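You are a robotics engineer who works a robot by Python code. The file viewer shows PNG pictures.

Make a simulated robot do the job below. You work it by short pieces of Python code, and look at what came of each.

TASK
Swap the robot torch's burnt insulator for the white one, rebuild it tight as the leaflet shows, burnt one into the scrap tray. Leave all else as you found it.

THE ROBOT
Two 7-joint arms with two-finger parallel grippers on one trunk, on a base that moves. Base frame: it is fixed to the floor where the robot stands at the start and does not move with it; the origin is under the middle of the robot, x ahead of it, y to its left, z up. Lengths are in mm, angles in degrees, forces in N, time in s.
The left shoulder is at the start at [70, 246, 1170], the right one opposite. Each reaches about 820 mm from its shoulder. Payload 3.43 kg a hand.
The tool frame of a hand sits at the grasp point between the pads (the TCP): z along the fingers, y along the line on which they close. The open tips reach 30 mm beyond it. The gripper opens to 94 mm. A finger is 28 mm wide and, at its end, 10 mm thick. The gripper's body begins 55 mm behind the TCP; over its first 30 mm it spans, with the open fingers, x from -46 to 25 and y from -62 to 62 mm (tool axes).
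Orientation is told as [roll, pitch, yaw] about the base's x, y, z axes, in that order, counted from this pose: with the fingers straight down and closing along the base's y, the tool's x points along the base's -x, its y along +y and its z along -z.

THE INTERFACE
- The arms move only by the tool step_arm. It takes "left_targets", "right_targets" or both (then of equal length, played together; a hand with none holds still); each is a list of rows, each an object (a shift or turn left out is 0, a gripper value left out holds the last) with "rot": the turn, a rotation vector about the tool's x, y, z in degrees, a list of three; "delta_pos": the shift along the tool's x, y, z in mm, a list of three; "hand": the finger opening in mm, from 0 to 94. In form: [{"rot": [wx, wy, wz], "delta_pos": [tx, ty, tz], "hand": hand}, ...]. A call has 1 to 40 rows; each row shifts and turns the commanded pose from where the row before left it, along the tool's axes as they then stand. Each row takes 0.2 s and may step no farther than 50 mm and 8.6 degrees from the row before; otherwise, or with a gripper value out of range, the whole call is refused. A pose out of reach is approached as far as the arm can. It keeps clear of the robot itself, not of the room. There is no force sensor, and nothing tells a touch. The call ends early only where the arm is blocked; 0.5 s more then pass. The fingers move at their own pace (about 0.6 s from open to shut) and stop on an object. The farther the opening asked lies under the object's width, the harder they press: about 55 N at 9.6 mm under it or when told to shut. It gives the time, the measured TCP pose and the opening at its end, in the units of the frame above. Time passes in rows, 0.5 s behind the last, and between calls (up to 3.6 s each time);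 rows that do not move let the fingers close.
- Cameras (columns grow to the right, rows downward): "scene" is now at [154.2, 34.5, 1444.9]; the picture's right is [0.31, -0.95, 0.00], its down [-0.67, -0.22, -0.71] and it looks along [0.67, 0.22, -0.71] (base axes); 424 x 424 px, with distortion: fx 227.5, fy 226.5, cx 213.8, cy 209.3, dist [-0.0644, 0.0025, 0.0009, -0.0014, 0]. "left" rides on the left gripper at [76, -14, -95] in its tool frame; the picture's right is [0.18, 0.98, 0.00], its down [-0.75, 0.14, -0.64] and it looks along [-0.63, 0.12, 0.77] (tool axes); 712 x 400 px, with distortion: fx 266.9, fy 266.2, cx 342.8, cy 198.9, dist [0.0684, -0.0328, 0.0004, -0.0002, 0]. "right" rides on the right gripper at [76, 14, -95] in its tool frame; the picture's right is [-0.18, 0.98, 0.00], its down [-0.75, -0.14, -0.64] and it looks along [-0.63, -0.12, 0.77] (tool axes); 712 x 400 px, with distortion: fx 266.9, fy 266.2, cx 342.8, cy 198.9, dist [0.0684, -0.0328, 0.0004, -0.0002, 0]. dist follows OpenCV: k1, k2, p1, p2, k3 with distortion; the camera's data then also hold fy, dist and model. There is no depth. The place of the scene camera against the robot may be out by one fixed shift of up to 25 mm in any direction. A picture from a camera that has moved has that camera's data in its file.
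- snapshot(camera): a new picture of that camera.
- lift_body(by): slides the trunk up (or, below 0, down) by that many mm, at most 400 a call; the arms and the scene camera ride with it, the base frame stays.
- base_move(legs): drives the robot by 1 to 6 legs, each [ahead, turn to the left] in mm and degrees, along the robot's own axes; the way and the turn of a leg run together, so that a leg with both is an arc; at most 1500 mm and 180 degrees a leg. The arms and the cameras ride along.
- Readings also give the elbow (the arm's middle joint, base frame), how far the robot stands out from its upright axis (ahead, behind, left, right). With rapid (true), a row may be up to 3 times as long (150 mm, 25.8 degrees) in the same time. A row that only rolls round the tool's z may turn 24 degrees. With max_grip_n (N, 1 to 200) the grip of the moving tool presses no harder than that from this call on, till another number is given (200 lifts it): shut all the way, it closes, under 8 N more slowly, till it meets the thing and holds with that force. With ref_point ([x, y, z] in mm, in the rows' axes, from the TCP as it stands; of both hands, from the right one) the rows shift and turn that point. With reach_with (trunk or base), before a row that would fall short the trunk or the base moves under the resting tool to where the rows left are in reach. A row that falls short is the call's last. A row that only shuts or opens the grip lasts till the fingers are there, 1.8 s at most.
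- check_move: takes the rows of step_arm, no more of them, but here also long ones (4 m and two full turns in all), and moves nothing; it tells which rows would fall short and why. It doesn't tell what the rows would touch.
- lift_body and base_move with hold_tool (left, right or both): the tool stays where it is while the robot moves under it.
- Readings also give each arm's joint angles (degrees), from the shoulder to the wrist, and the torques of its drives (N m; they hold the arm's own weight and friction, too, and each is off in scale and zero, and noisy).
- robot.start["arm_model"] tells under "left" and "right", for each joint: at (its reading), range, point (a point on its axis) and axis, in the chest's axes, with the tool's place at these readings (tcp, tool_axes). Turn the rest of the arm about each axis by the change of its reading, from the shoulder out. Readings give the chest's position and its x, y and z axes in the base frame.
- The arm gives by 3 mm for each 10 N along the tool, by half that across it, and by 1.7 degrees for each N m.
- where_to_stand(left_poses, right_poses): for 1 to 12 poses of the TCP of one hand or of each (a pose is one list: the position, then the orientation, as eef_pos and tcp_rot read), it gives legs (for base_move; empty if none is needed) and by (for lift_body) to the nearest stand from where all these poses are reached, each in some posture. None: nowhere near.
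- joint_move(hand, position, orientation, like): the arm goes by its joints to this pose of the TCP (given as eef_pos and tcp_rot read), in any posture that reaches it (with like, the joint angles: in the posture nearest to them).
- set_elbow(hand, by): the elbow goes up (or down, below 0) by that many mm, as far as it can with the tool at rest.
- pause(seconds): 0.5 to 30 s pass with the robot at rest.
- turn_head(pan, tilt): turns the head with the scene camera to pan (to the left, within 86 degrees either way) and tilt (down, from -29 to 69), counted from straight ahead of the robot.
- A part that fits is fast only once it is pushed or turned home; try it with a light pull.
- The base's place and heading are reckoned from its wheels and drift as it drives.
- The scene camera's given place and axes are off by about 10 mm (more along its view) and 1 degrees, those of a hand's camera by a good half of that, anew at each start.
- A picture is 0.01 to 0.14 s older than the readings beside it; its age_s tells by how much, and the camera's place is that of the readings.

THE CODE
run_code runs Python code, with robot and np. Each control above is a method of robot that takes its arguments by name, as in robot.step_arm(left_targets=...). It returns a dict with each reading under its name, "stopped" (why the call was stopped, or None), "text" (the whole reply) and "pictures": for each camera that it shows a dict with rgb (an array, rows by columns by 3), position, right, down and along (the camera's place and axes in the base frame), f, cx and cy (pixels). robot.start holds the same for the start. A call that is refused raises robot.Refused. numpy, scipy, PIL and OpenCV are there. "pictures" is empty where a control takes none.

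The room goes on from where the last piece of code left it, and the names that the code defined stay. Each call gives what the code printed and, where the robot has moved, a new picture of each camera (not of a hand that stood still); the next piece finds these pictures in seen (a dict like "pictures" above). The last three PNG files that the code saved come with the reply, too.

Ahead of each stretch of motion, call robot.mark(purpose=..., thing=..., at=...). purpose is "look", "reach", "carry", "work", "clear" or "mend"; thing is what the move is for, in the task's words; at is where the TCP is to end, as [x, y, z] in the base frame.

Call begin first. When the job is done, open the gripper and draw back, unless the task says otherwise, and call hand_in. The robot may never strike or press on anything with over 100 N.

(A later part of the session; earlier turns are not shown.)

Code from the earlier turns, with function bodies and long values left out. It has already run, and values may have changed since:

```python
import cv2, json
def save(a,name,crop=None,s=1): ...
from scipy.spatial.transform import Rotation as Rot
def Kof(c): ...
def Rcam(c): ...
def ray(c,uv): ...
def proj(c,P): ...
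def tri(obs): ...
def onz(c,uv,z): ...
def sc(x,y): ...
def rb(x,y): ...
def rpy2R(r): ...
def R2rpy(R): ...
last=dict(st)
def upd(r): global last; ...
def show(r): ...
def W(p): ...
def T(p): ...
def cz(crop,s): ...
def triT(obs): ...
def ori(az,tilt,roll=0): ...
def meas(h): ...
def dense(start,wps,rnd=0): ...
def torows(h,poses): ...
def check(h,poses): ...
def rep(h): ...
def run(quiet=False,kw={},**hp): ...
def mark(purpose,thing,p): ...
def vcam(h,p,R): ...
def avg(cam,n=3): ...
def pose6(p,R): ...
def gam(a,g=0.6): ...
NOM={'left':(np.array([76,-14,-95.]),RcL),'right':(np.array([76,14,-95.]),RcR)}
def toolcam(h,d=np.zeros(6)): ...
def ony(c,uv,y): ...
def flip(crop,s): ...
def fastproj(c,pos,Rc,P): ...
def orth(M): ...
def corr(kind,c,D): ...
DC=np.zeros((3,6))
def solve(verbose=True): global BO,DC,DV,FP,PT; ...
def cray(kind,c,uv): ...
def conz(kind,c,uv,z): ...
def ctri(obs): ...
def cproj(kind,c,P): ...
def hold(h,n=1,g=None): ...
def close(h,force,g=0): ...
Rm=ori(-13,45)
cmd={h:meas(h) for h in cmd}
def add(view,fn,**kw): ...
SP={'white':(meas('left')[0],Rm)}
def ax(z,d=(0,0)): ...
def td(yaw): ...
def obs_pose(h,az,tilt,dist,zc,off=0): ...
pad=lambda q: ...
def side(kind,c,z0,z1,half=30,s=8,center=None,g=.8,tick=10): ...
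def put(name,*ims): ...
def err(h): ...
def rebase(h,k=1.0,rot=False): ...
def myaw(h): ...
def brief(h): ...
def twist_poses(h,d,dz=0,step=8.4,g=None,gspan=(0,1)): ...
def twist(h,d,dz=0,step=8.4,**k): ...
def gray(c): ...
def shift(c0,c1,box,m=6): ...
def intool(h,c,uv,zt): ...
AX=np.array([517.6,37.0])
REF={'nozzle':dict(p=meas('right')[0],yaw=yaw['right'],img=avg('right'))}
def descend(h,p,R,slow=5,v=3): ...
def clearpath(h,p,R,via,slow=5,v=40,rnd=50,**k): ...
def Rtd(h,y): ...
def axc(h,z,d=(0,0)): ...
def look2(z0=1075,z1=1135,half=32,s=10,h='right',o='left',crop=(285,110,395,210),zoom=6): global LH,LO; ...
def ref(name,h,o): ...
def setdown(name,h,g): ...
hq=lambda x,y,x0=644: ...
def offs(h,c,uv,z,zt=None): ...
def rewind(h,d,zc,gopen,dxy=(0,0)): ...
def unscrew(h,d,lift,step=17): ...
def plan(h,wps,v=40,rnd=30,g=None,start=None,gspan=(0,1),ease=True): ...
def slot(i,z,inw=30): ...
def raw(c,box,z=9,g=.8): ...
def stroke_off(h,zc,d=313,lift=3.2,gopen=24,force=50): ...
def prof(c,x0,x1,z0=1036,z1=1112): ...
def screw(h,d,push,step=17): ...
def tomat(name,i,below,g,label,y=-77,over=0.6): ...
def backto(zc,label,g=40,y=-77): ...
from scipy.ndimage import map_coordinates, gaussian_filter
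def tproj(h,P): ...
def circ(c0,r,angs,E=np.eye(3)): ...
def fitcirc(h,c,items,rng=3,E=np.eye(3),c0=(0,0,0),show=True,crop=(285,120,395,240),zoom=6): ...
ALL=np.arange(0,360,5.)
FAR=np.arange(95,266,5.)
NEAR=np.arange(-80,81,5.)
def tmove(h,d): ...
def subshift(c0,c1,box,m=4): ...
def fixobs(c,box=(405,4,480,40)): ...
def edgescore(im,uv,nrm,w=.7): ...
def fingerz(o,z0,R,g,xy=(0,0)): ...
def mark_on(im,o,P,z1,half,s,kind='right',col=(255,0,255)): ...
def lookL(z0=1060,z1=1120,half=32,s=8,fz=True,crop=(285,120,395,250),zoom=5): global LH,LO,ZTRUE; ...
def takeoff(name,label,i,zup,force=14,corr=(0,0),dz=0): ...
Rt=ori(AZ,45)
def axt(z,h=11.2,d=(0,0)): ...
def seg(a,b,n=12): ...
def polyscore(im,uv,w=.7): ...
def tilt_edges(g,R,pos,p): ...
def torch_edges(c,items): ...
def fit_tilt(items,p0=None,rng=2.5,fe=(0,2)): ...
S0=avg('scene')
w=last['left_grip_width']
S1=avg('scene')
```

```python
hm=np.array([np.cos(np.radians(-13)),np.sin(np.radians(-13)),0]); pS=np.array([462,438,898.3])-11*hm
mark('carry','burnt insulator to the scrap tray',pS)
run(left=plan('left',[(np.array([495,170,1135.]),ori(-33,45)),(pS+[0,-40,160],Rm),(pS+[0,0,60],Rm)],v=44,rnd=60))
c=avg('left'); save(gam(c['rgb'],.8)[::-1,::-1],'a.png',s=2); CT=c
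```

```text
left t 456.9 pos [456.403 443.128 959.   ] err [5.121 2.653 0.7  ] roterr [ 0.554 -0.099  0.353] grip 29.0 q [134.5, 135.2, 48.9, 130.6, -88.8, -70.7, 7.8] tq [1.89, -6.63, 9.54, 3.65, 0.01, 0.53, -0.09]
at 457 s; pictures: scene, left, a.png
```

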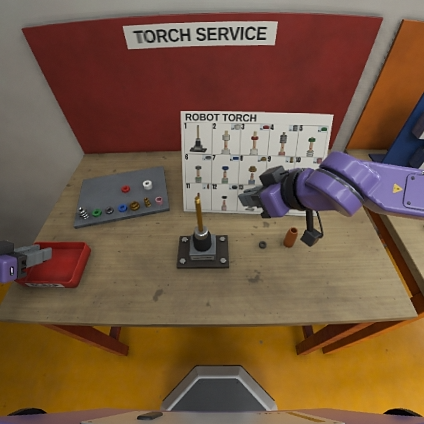

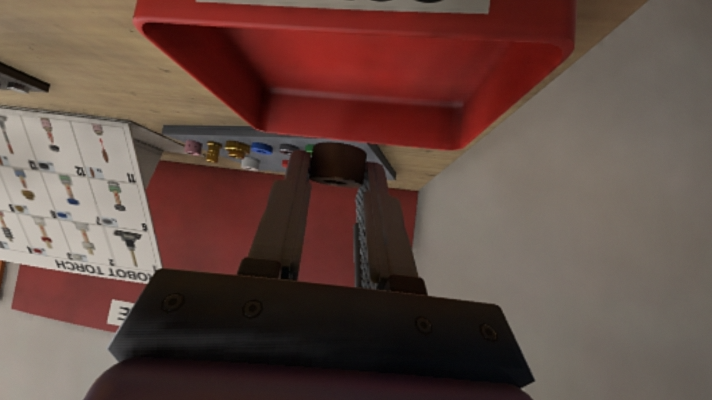

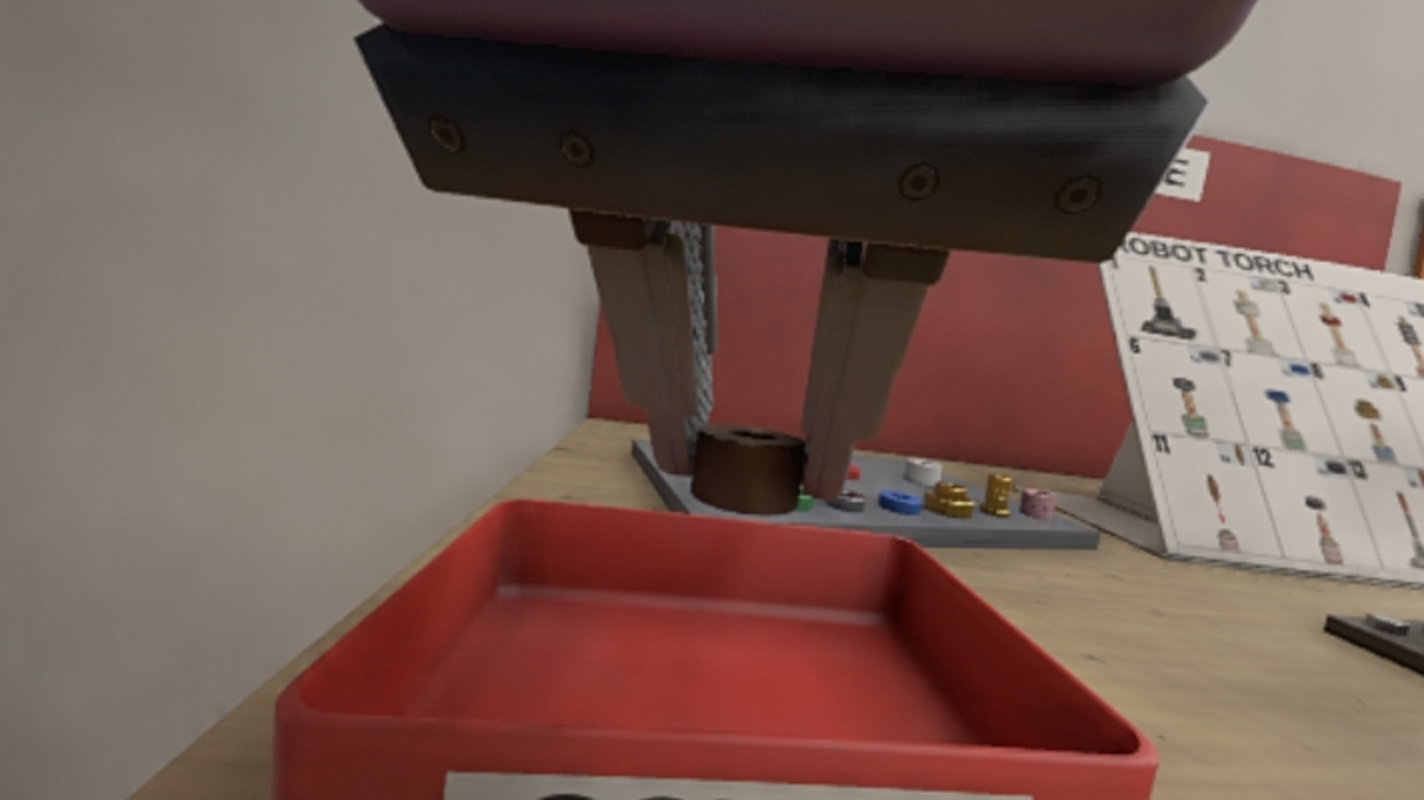

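```python
fl=lambda X,Y:(711.25-X/2,399.25-Y/2)
sc=lambda X,Y:((X+.5)/9-.5,225+(Y+.5)/9-.5)
for a,b in [((283,697),(127,490)),((1150,748),(632,510)),((508,500),(312,153)),((908,539),(765,153)),((500,590),(375,215))]:
    print(ctri([('left',CT,fl(*a)),('scene',S1,sc(*b))]))
```

```text
(array([413.043, 515.937, 901.46 ]), [1.2, 1.2])
(array([412.054, 362.96 , 900.488]), [0.5, 0.5])
(array([526.929, 517.002, 899.525]), [1.5, 1.5])
(array([524.341, 362.757, 901.506]), [2.2, 2.2])
(array([523.623, 515.073, 866.543]), [1.3, 1.3])
at 457 s; pictures: none, as the robot has not moved
```

```python
pS[2]=897.2
mark('carry','burnt insulator to the scrap tray',pS)
run(left=plan('left',[(pS+[0,0,5],Rm)],v=22)+descend('left',pS,Rm))
c1=avg('left')
mark('clear','burnt insulator',pS+[0,0,80])
run(quiet=True,left=hold('left',1,46)); c2=avg('left')
put('a.png',*[cv2.resize(gam(c['rgb'],.7)[90:215,280:400],None,fx=5,fy=5,interpolation=cv2.INTER_CUBIC) for c in (c1,c2)])
print(SP['white'] if not isinstance(SP['white'],dict) else list(SP['white']))
```

```text
left t 458.5 pos [457.002 441.463 897.2  ] err [5.72  0.989 0.   ] roterr [ 0.554 -0.099  0.353] grip 29.0 q [128.3, 132.9, 42.0, 126.5, -96.3, -55.1, 1.4] tq [1.95, -5.86, 9.37, 3.67, 0.05, 0.34, -0.08]
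(array([756.136, 239.875, 907.8  ]), array([[-0.689,  0.225,  0.689],
       [ 0.159,  0.974, -0.159],
       [-0.707,  0.   , -0.707]]))
at 459 s; pictures: scene, left, a.png
```

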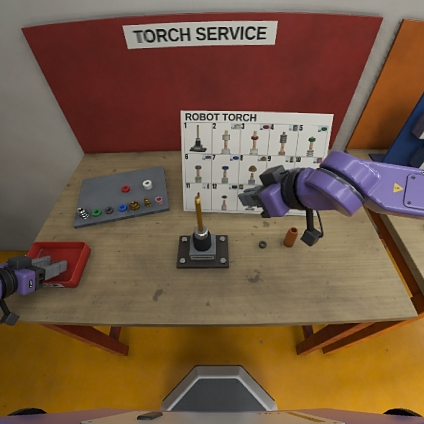

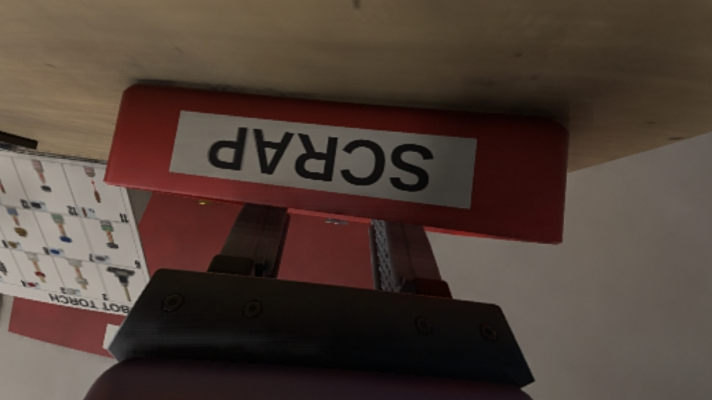

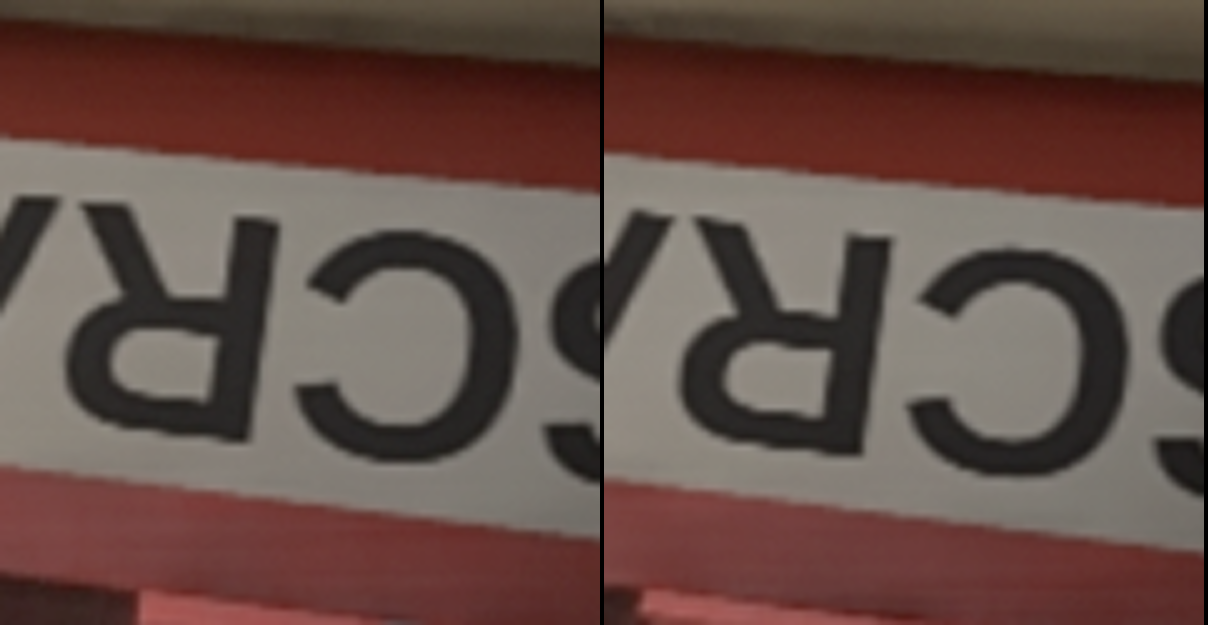

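```python
pW=np.array([755.3,241.0,907.5])
ps=plan('left',[(pS+[0,0,95],Rm),(np.array([640,310,1010.]),Rm),(pW+[0,0,75],Rm),(pW+[0,0,28],Rm)],v=44,rnd=45)
t=robot.check_move(left_targets=torows('left',ps))['text']; print(t[:200])
if 'every row' in t:
    mark('reach','white insulator',pW)
    run(left=ps)
    CW=avg('left'); put('a.png',cv2.resize(gam(CW['rgb'],.9)[60:215,270:410],None,fx=6,fy=6,interpolation=cv2.INTER_CUBIC))
    S1=avg('scene'); save(gam(S1['rgb'],.8),'b.png',crop=(0,225,110,305),s=7)
```

```text
every row is in reach
left t 462.4 pos [756.961 240.287 936.3  ] err [ 1.661 -0.713  0.8  ] roterr [0.753 0.201 0.353] grip 45.9 q [106.7, 37.6, 47.0, 79.7, -97.9, -25.2, 53.0] tq [14.27, -1.24, 10.93, -3.25, -0.19, 0.3, -0.03]
at 462 s; pictures: scene, left, a.png, b.png
```

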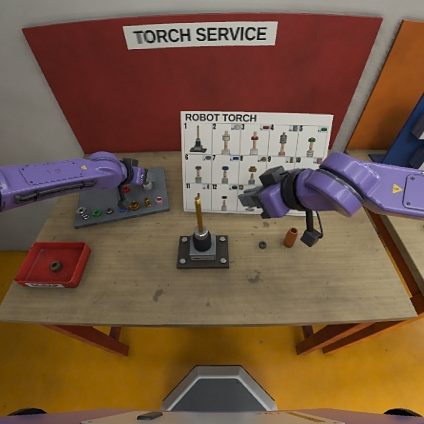

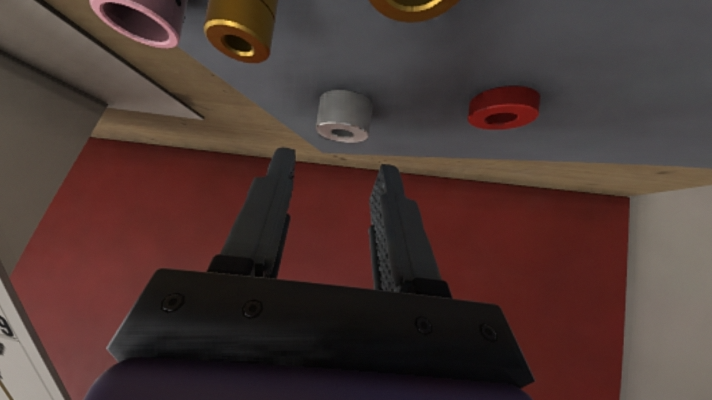

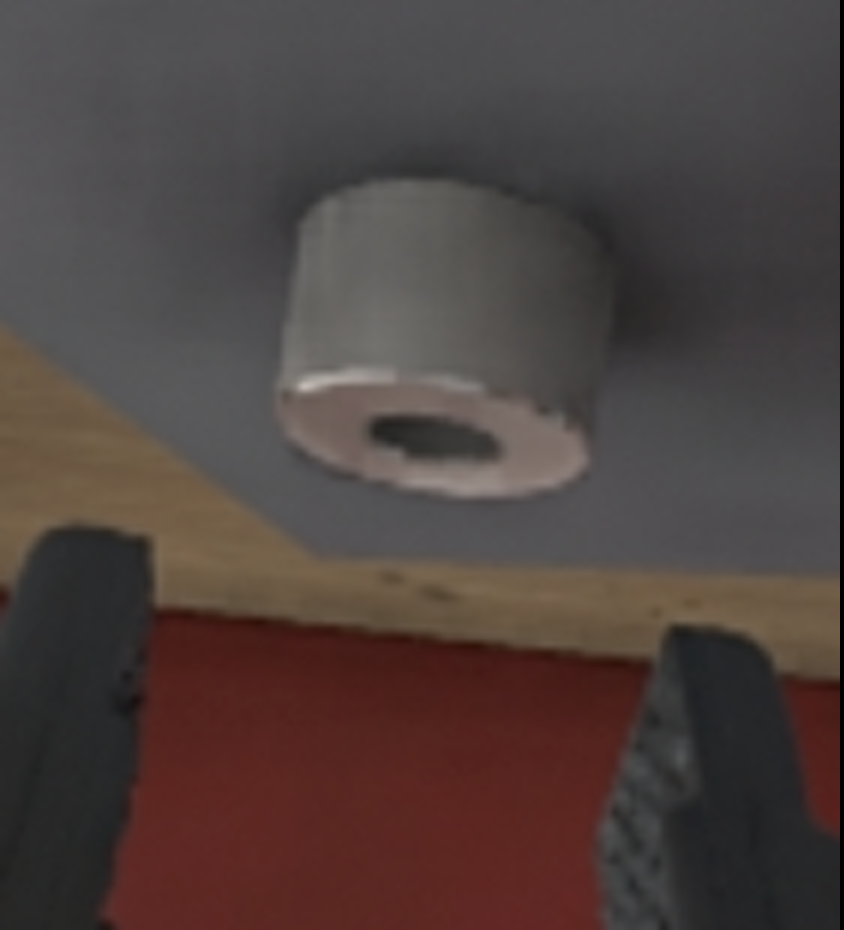

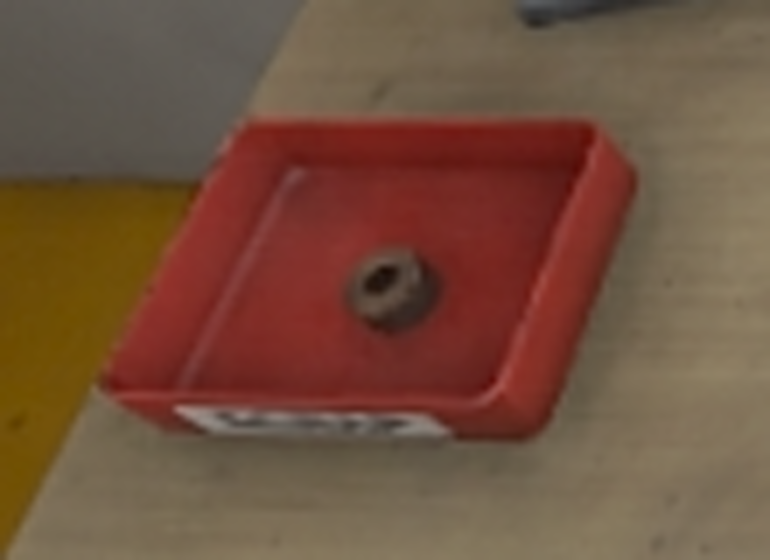

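```python
print(ALL,NEAR,FAR)
def Eof(R):
    hd=R[:,2].copy(); hd[2]=0; hd/=np.linalg.norm(hd); return R.T@np.stack([hd,[-hd[1],hd[0],0],[0,0,1]],1)
def Rest(h,k=.7): return cmd[h][1]@Rot.from_rotvec(k*Rot.from_matrix(cmd[h][1].T@meas(h)[1]).as_rotvec()).as_matrix()
TN=np.arange(120,241,6.); TF=np.arange(-60,61,6.)
E=Eof(Rest('left')); out=[]
for zb in (-62.8,-61.8,-60.8):
    d,v=fitcirc('left',CW,[(zb+18,14.8,ALL),(zb+18,6.15,ALL),(zb,15,TN)],rng=5,E=E,c0=E@[10.5,0,0],crop=(305,80,385,150),zoom=6); print(zb,d+[10.5,0]); out.append(v)
put('a.png',*out)
```

```text
[  0.   5.  10.  15.  20.  25.  30.  35.  40.  45.  50.  55.  60.  65.  70.  75.  80.  85.  90.  95. 100. 105. 110. 115. 120. 125. 130. 135. 140.
 145. 150. 155. 160. 165. 170. 175. 180. 185. 190. 195. 200. 205. 210. 215. 220. 225. 230. 235. 240. 245. 250. 255. 260. 265. 270. 275. 280. 285.
 290. 295. 300. 305. 310. 315. 320. 325. 330. 335. 340. 345. 350. 355.] [-80. -75. -70. -65. -60. -55. -50. -45. -40. -35. -30. -25. -20. -15. -10.  -5.   0.   5.  10.  15.  20.  25.  30.  35.  40.  45.  50.  55.  60.
  65.  70.  75.  80.] [ 95. 100. 105. 110. 115. 120. 125. 130. 135. 140. 145. 150. 155. 160. 165. 170. 175. 180. 185. 190. 195. 200. 205. 210. 215. 220. 225. 230. 235.
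 240. 245. 250. 255. 260. 265.]
-62.8 [14.9  0.2]
-61.8 [10.6 -0.3]
-60.8 [ 7.9 -0.6]
at 462 s; pictures: a.png
```

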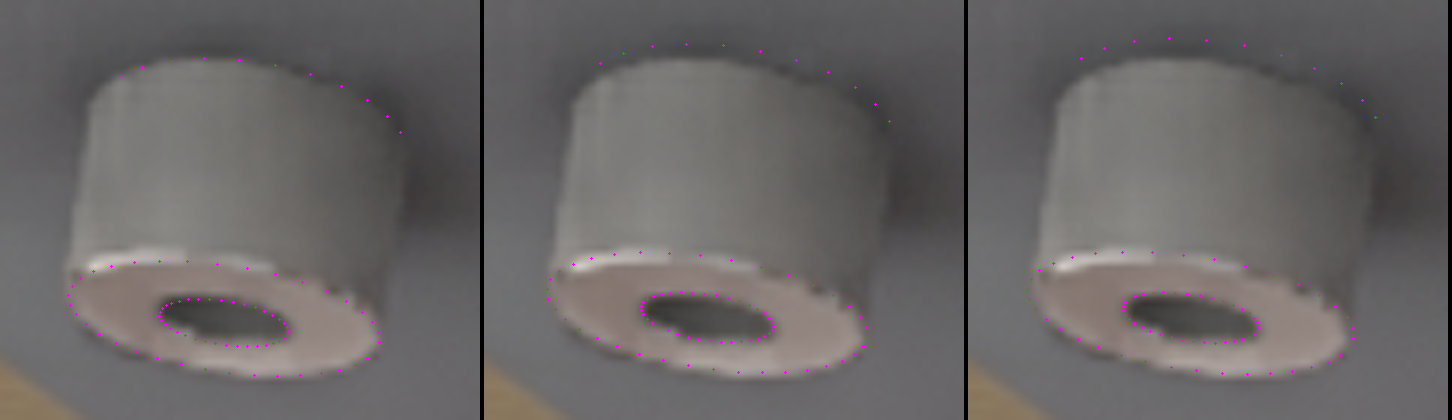

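```python
pW=np.array([755.3,241.0,907.0])+3.0*hm
mark('reach','white insulator',pW)
run(left=plan('left',[(pW+[0,0,10],Rm),(pW,Rm)],v=11,rnd=8))
CW2=avg('left')
def cmpimg(name,*cs,crop=(290,120,390,205),zoom=6,g=.7):
    put(name,*[cv2.resize(gam(c['rgb'],g)[crop[1]:crop[3],crop[0]:crop[2]],None,fx=zoom,fy=zoom,interpolation=cv2.INTER_CUBIC) for c in cs])
cmpimg('a.png',REF['burnt']['up'],CW2)
```

```text
left t 463.7 pos [760.369 238.847 908.1  ] err [ 2.146 -1.478  1.1  ] roterr [0.724 0.201 0.424] grip 45.9 q [102.9, 35.4, 46.5, 76.4, -102.0, -22.2, 55.5] tq [14.39, -1.7, 10.4, -3.12, -0.2, 0.27, -0.01]
at 464 s; pictures: scene, left, a.png
```

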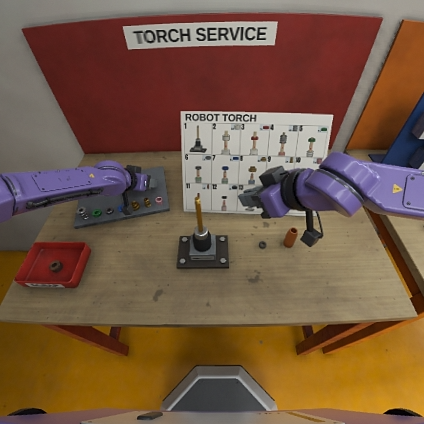

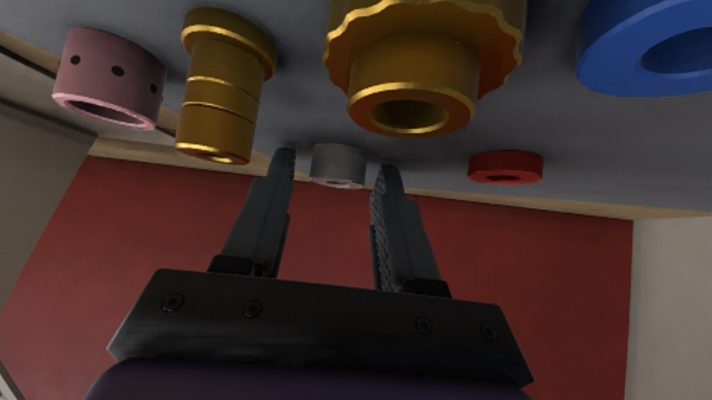

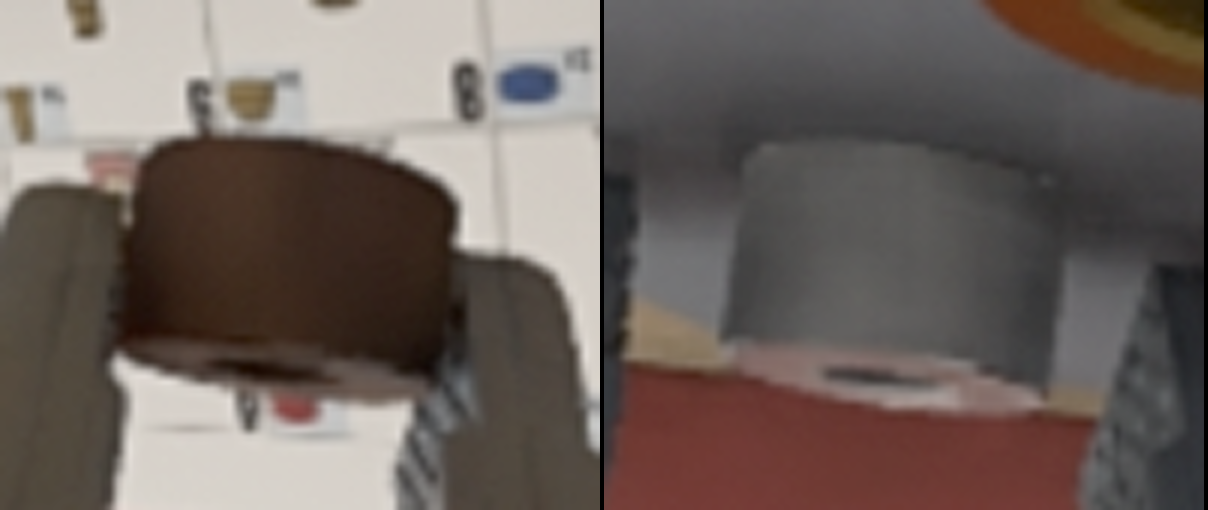

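```python
mark('carry','white insulator',axt(1003))
run(quiet=True,kw=dict(max_grip_n=20),left=hold('left',1,0)); rep('left'); CW3=avg('left')
def totilt(p0,z,zvia=1150):
    return plan('left',[(p0+[0,0,90],Rm),(p0*[.5,.5,0]+axt(0)*.5+[0,15,zvia-5],ori(-27,45)),(axt(zvia),Rt),(axt(z+8),Rt)],v=42,rnd=40)+descend('left',axt(z),Rt,8,v=5)
if 27<last['left_grip_width']<30.5:
    ps=totilt(pW,1123,1158)
    t=robot.check_move(left_targets=torows('left',ps))['text']; print(t[:200],len(ps))
    if 'every row' in t:
        run(left=ps)
        lookL(1055,1125,half=35,s=10,fz=False,crop=(290,95,390,205),zoom=6)
        cmpimg('b.png',CW3,LH)
```

```text
left t 465.7 pos [760.553 238.769 907.6  ] err [ 2.33  -1.556  0.6  ] roterr [0.653 0.201 0.354] grip 28.1 q [102.9, 35.3, 46.4, 76.3, -101.7, -22.1, 55.3] tq [14.72, -1.62, 10.28, -3.43, -0.08, 0.27, -0.1]
every row is in reach 16
left t 469.4 pos [ 509.716   44.57  1125.3  ] err [1.976 0.841 2.3  ] roterr [0.482 0.3   0.283] grip 28.1 q [141.1, 44.1, 56.6, 129.2, -80.8, -44.8, 61.2] tq [8.7, -1.15, 9.61, -4.03, -0.32, 0.24, -0.02]
at 469 s; pictures: scene, left, a.png, b.png
```

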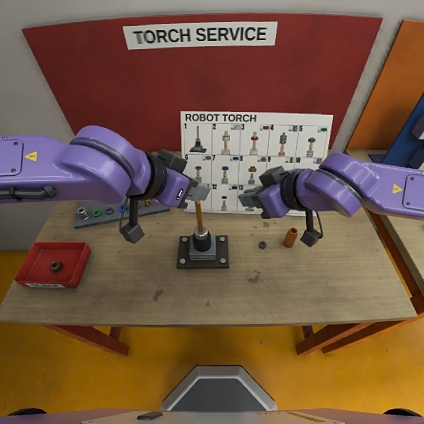

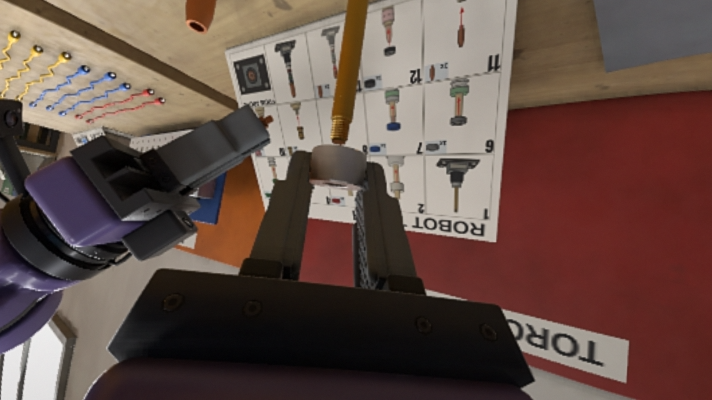

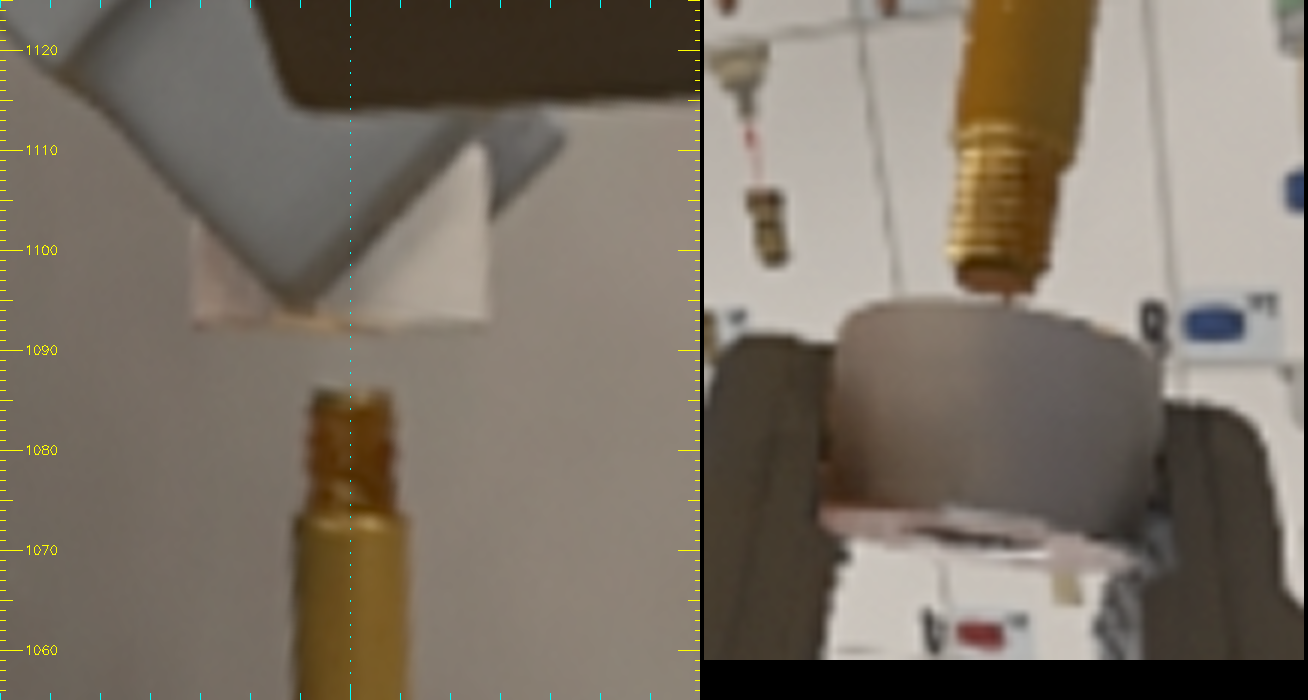

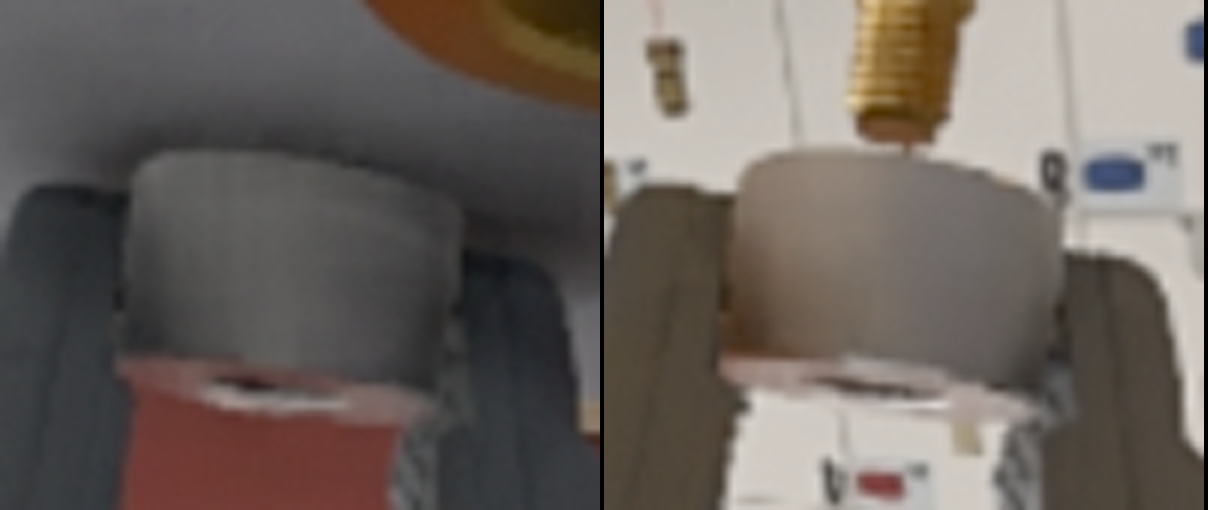

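```python
def prof(kind,c,z0,z1,half=24,s=10,center=None):
    A=AX if center is None else np.array(center[:2]); pos,_=corr(kind,c,DC); d=A-pos[:2]; d/=np.linalg.norm(d); rt=np.array([d[1],-d[0]])
    xs=np.arange(-half*s,half*s+1)/s; zs=np.arange(z0,z1+.01,.25); X,Z=np.meshgrid(xs,zs)
    uv=cproj(kind,c,np.stack([A[0]+X*rt[0],A[1]+X*rt[1],Z],-1).reshape(-1,3)).reshape(*X.shape,2).astype(np.float32)
    im=cv2.remap(gam(c['rgb'],.7).astype(np.float32),uv[...,0],uv[...,1],cv2.INTER_CUBIC)
    g=np.sqrt(np.linalg.norm(np.gradient(gaussian_filter(im,(1,2,0)),axis=1),axis=2)).mean(0)
    return xs,g,rt
def pair(kind,c,z0,z1,r,rng=3,dr=.7):
    "centre and radius of a pair of upright edges"
    xs,g,rt=prof(kind,c,z0,z1,half=int(r+rng+3))
    b=max((np.interp(x-q,xs,g)+np.interp(x+q,xs,g),x,q) for x in np.arange(-rng,rng+.01,.05) for q in np.arange(r-dr,r+dr+.01,.05))
    return b[1],b[2],rt
def align(views,z0=1058,z1=1122,half=22,s=11):
    "views: (kind, picture, (z0,z1,r) of the fixed thing, (z0,z1,r) of the held part); gives the move"
    A=[];B=[];ims=[]
    for kind,c,f,p in views:
        xf,rf,rt=pair(kind,c,*f); xp,rp,_=pair(kind,c,*p); A.append(rt);B.append(xf-xp)
        print(kind,'fixed %.2f (r %.2f) part %.2f (r %.2f) -> move %.2f along'%(xf,rf,xp,rp,xf-xp),rt.round(2))
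        im=side(kind,c,z0,z1,half,s)
        for x,r,q in ((xf,rf,f),(xp,rp,p)):
            for e in (x-r,x+r):
                for z in np.arange(q[0],q[1]+.01,1): cv2.circle(im,(int((e+half)*s),int((z1-z)*s)),1,(255,0,255),-1)
        ims.append(im)
    put('a.png',*ims)
    if len(A)==2:
        m=np.linalg.solve(np.array(A),np.array(B)); print('move',m.round(2)); return m
STEM=(1060,1071,5.6)
m=align([('right',LO,STEM,(1094,1100,14.8)),('left',LH,STEM,(1093,1096,14.8))])
```

```text
right fixed 0.10 (r 5.80) part -1.15 (r 14.85) -> move 1.25 along [ 0.89 -0.45]
left fixed 0.40 (r 5.90) part -1.30 (r 15.30) -> move 1.70 along [-0.59 -0.81]
move [ 0.25 -2.28]
at 469 s; pictures: a.png
```

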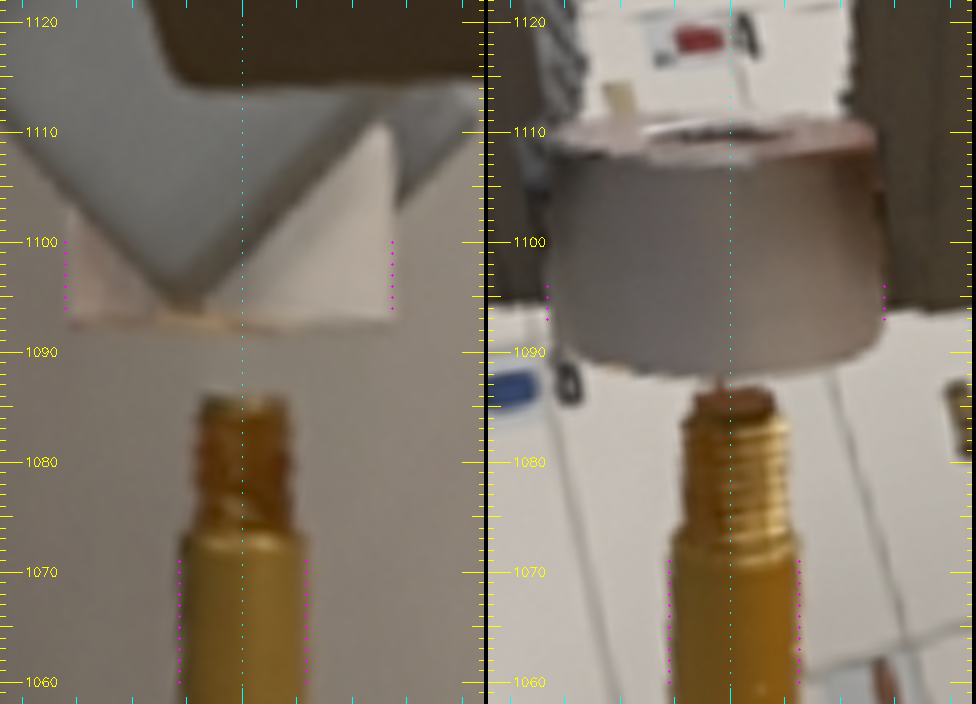

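```python
def godown(h,z,dxy=(0,0),zc=2.5,v=5):
    "shift during the first zc of the descent"
    p,R=cmd[h]; p1=p+[dxy[0],dxy[1],-zc]; p2=np.array([p1[0],p1[1],z])
    ps=[(p1,R,None)]
    if abs(p2[2]-p1[2])>.05: ps+=plan(h,[(p2,R)],v=v,start=(p1,R),ease=abs(p2[2]-p1[2])>3*v)
    r=run(quiet=True,**{h:ps}); print('read-cmd',err(h).round(1),'grip',last[h+'_grip_width'],'tq',last[h+'_joint torques']); return r
def pics():
    global LO,LH
    LO=fixobs(avg('right'));LH=avg('left')
godown('left',1107.3,m); pics()
STEM2=(1052,1066,5.6)
m=align([('right',LO,STEM2,(1078,1084,14.8)),('left',LH,STEM2,(1077,1080,14.8))],z0=1045,z1=1108)
```

```text
read-cmd [1.3 1.3 2.2] grip 28.1 tq [8.76, -2.04, 9.58, -3.84, -0.35, 0.19, -0.03]
right fixed -0.05 (r 5.75) part -0.55 (r 15.05) -> move 0.50 along [ 0.89 -0.45]
left fixed 0.85 (r 5.75) part 1.65 (r 15.35) -> move -0.80 along [-0.57 -0.82]
move [0.78 0.43]
at 471 s; pictures: scene, left, a.png
```

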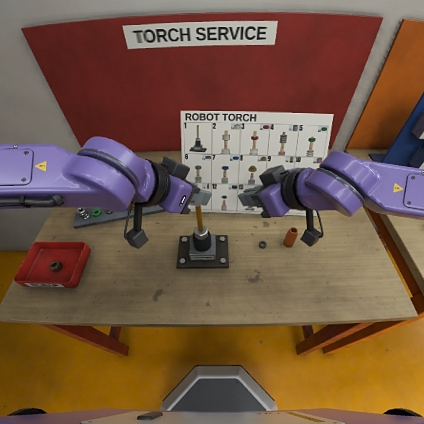

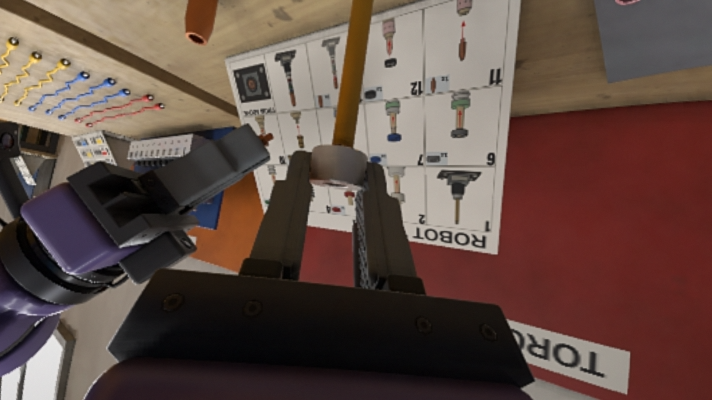

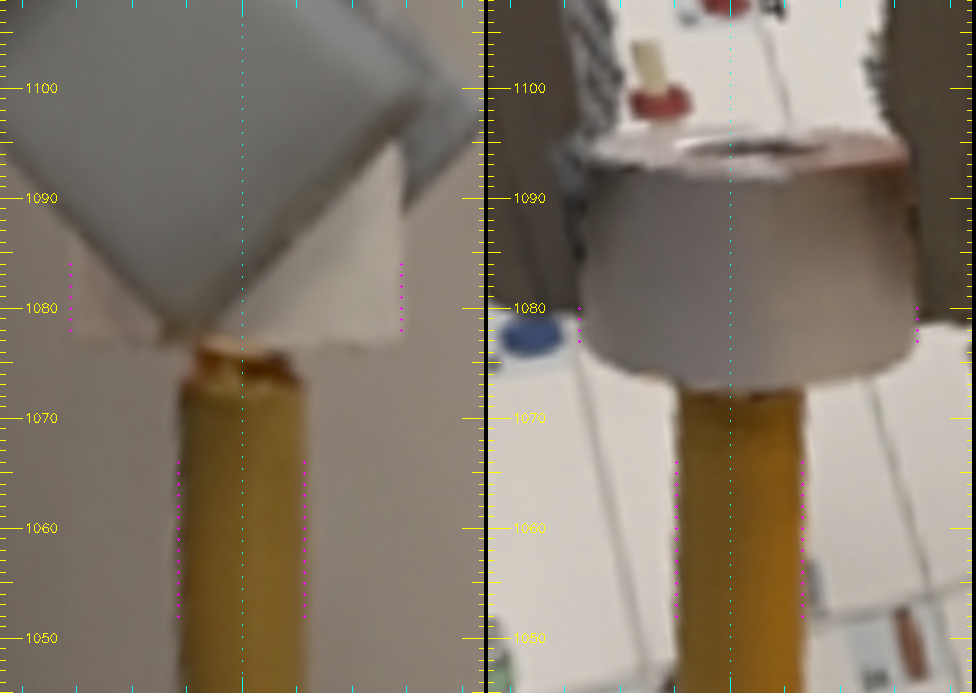

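```python
L0=LH
godown('left',1099.5,m*.85,zc=1.2,v=3.5); pics()
m=align([('right',LO,(1045,1060,5.6),(1070,1076,14.8)),('left',LH,(1045,1060,5.6),(1069,1072,14.8))],z0=1040,z1=1100)
cmpimg('b.png',L0,LH)
```

```text
read-cmd [1.4 2.1 1.9] grip 28.1 tq [8.5, -1.62, 9.27, -2.71, -0.16, 0.22, -0.03]
right fixed 0.05 (r 5.75) part -0.35 (r 15.05) -> move 0.40 along [ 0.89 -0.45]
left fixed 1.25 (r 5.85) part 1.10 (r 15.30) -> move 0.15 along [-0.58 -0.82]
move [ 0.26 -0.37]
at 472 s; pictures: scene, left, a.png, b.png
```

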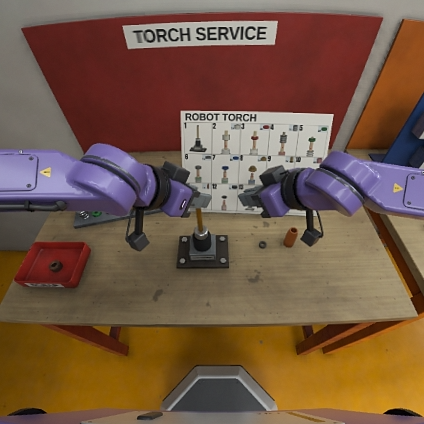

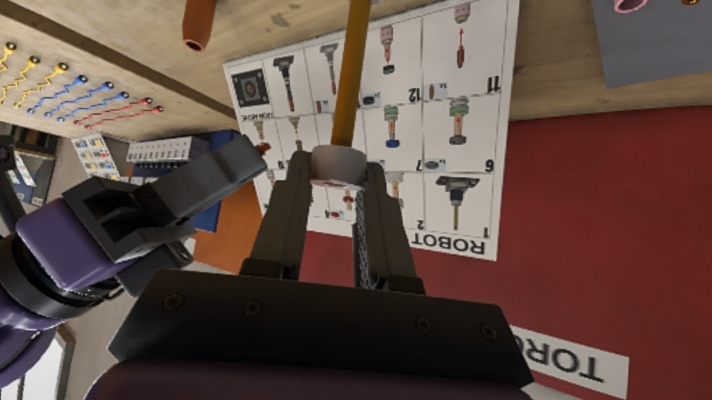

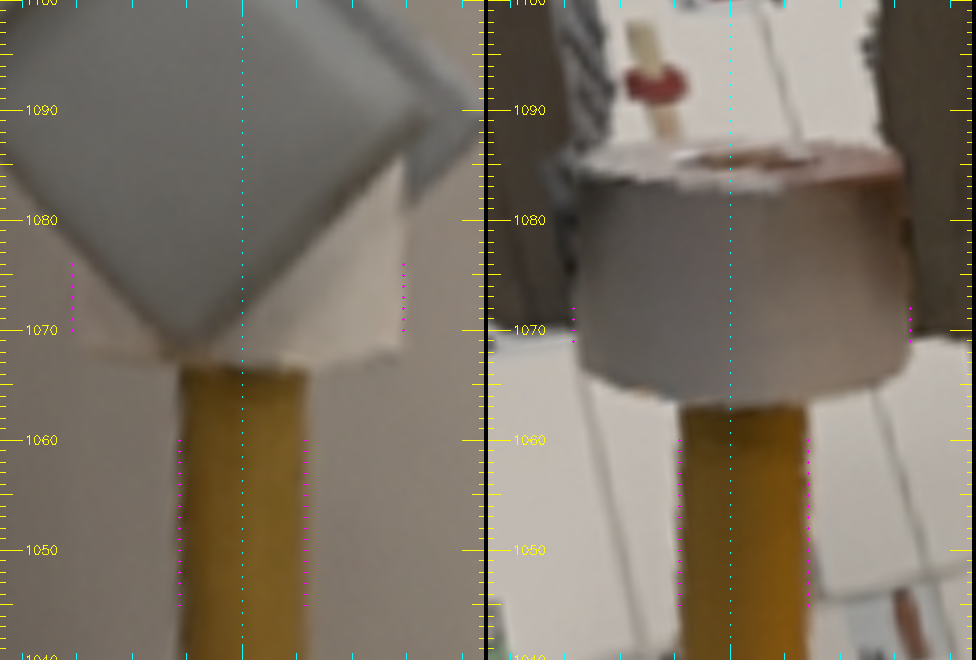

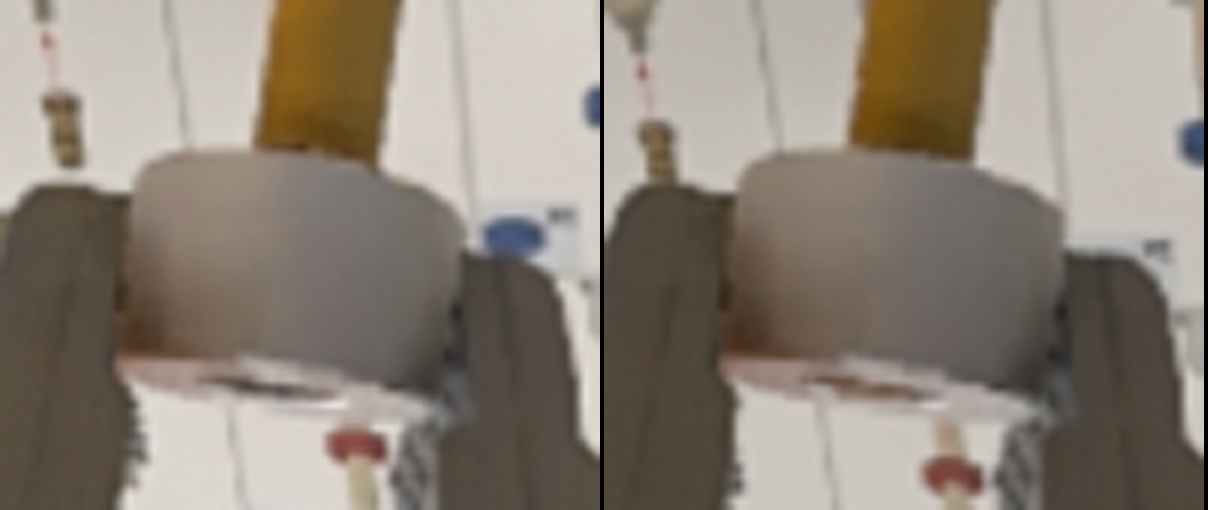

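```python
L0=LH
godown('left',1003.5,m*.7,zc=3,v=14); pics()
put('a.png',side('right',LO,955,1015,25,10),side('left',LH,955,1015,25,10)); cmpimg('b.png',L0,LH,REF['burnt']['img'],zoom=5)
```

```text
read-cmd [ 1.3 -0.6  1.3] grip 28.1 tq [9.27, -1.58, 9.6, -0.83, -0.15, 0.19, 0.0]
at 474 s; pictures: scene, left, a.png, b.png
```

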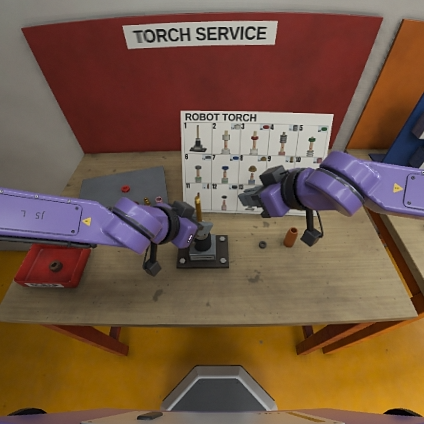

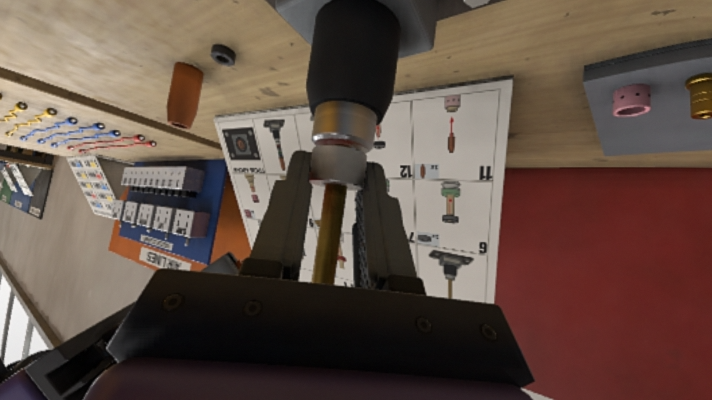

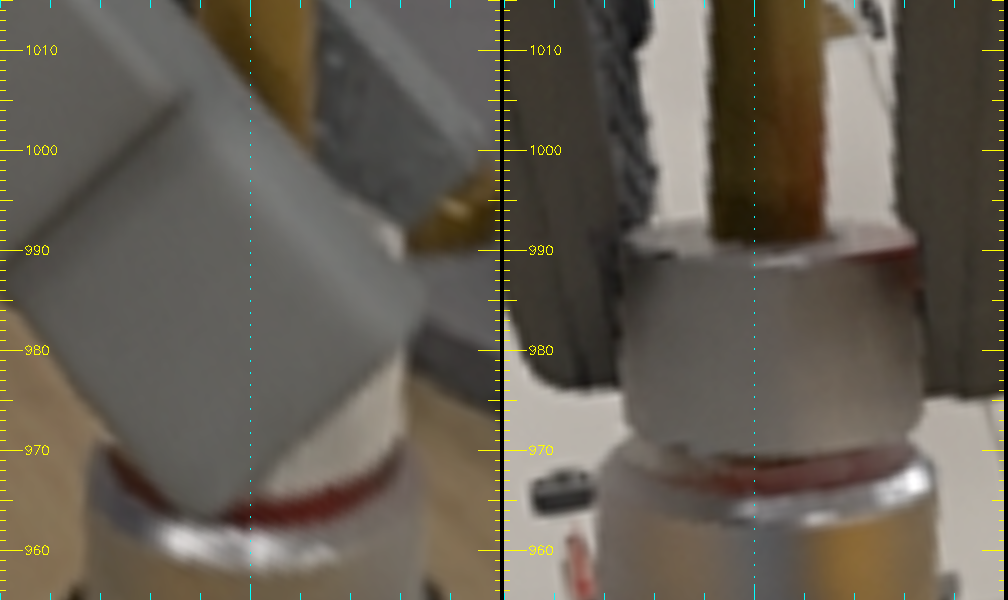

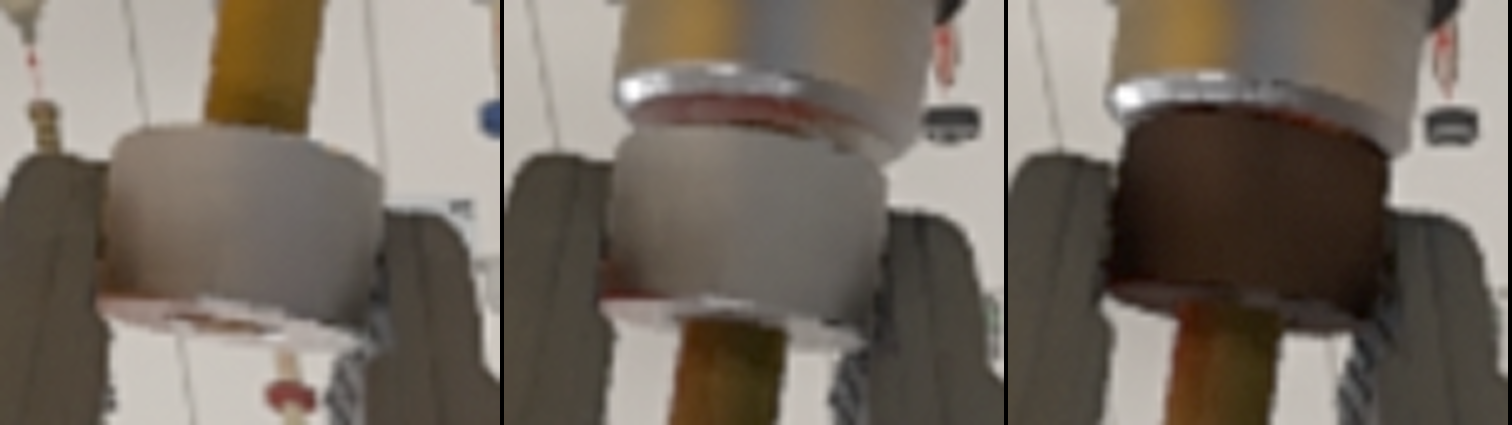

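```python
godown('left',1001.0,(0,0),zc=2.5); pics(); Lw=LH; BTW=cmd['left'][0]-axt(1001.0); print('bias',BTW)
pR=SP['red']['cmd'].copy()
mark('clear','white insulator',cmd['left'][0]-Rt[:,2]*80)
run(quiet=True,left=hold('left',1,45)); pics(); cmpimg('b.png',Lw,LH,REF['burnt']['img'],zoom=5)
p0=cmd['left'][0]
ps=plan('left',[(p0-Rt[:,2]*85,Rt),(np.array([560,230,1040.]),ori(-27,45)),(pR+[0,0,70],Rm),(pR+[0,0,15],Rm)],v=42,rnd=40)+descend('left',pR+[0,0,3],Rm,12,v=6)
t=robot.check_move(left_targets=torows('left',ps))['text']; print(t[:200],len(ps))
if 'every row' in t:
    mark('reach','red ring',pR)
    run(left=ps); pics()
    put('a.png',side('right',LO,955,1015,25,10))
    cmpimg('c.png',SP['red']['img_open'],LH); print(SP['red']['meas_open'],SP['red']['cmd'])
```

```text
read-cmd [0.5 0.3 1.7] grip 28.1 tq [8.96, -1.76, 9.74, -0.76, -0.14, 0.12, 0.0]
bias [ 1.091 -2.17   0.   ]
every row is in reach 17
left t 479.4 pos [745.587 316.412 910.6  ] err [ 4.587 -1.588  1.8  ] roterr [0.794 0.201 0.495] grip 45.0 q [107.2, 43.8, 40.6, 78.3, -87.4, -16.4, 34.1] tq [13.84, -2.78, 9.7, -3.44, -0.13, 0.41, 0.0]
[744.97  316.238 905.2  ] [741.  318.  905.8]
at 479 s; pictures: scene, left, b.png, a.png, c.png
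```

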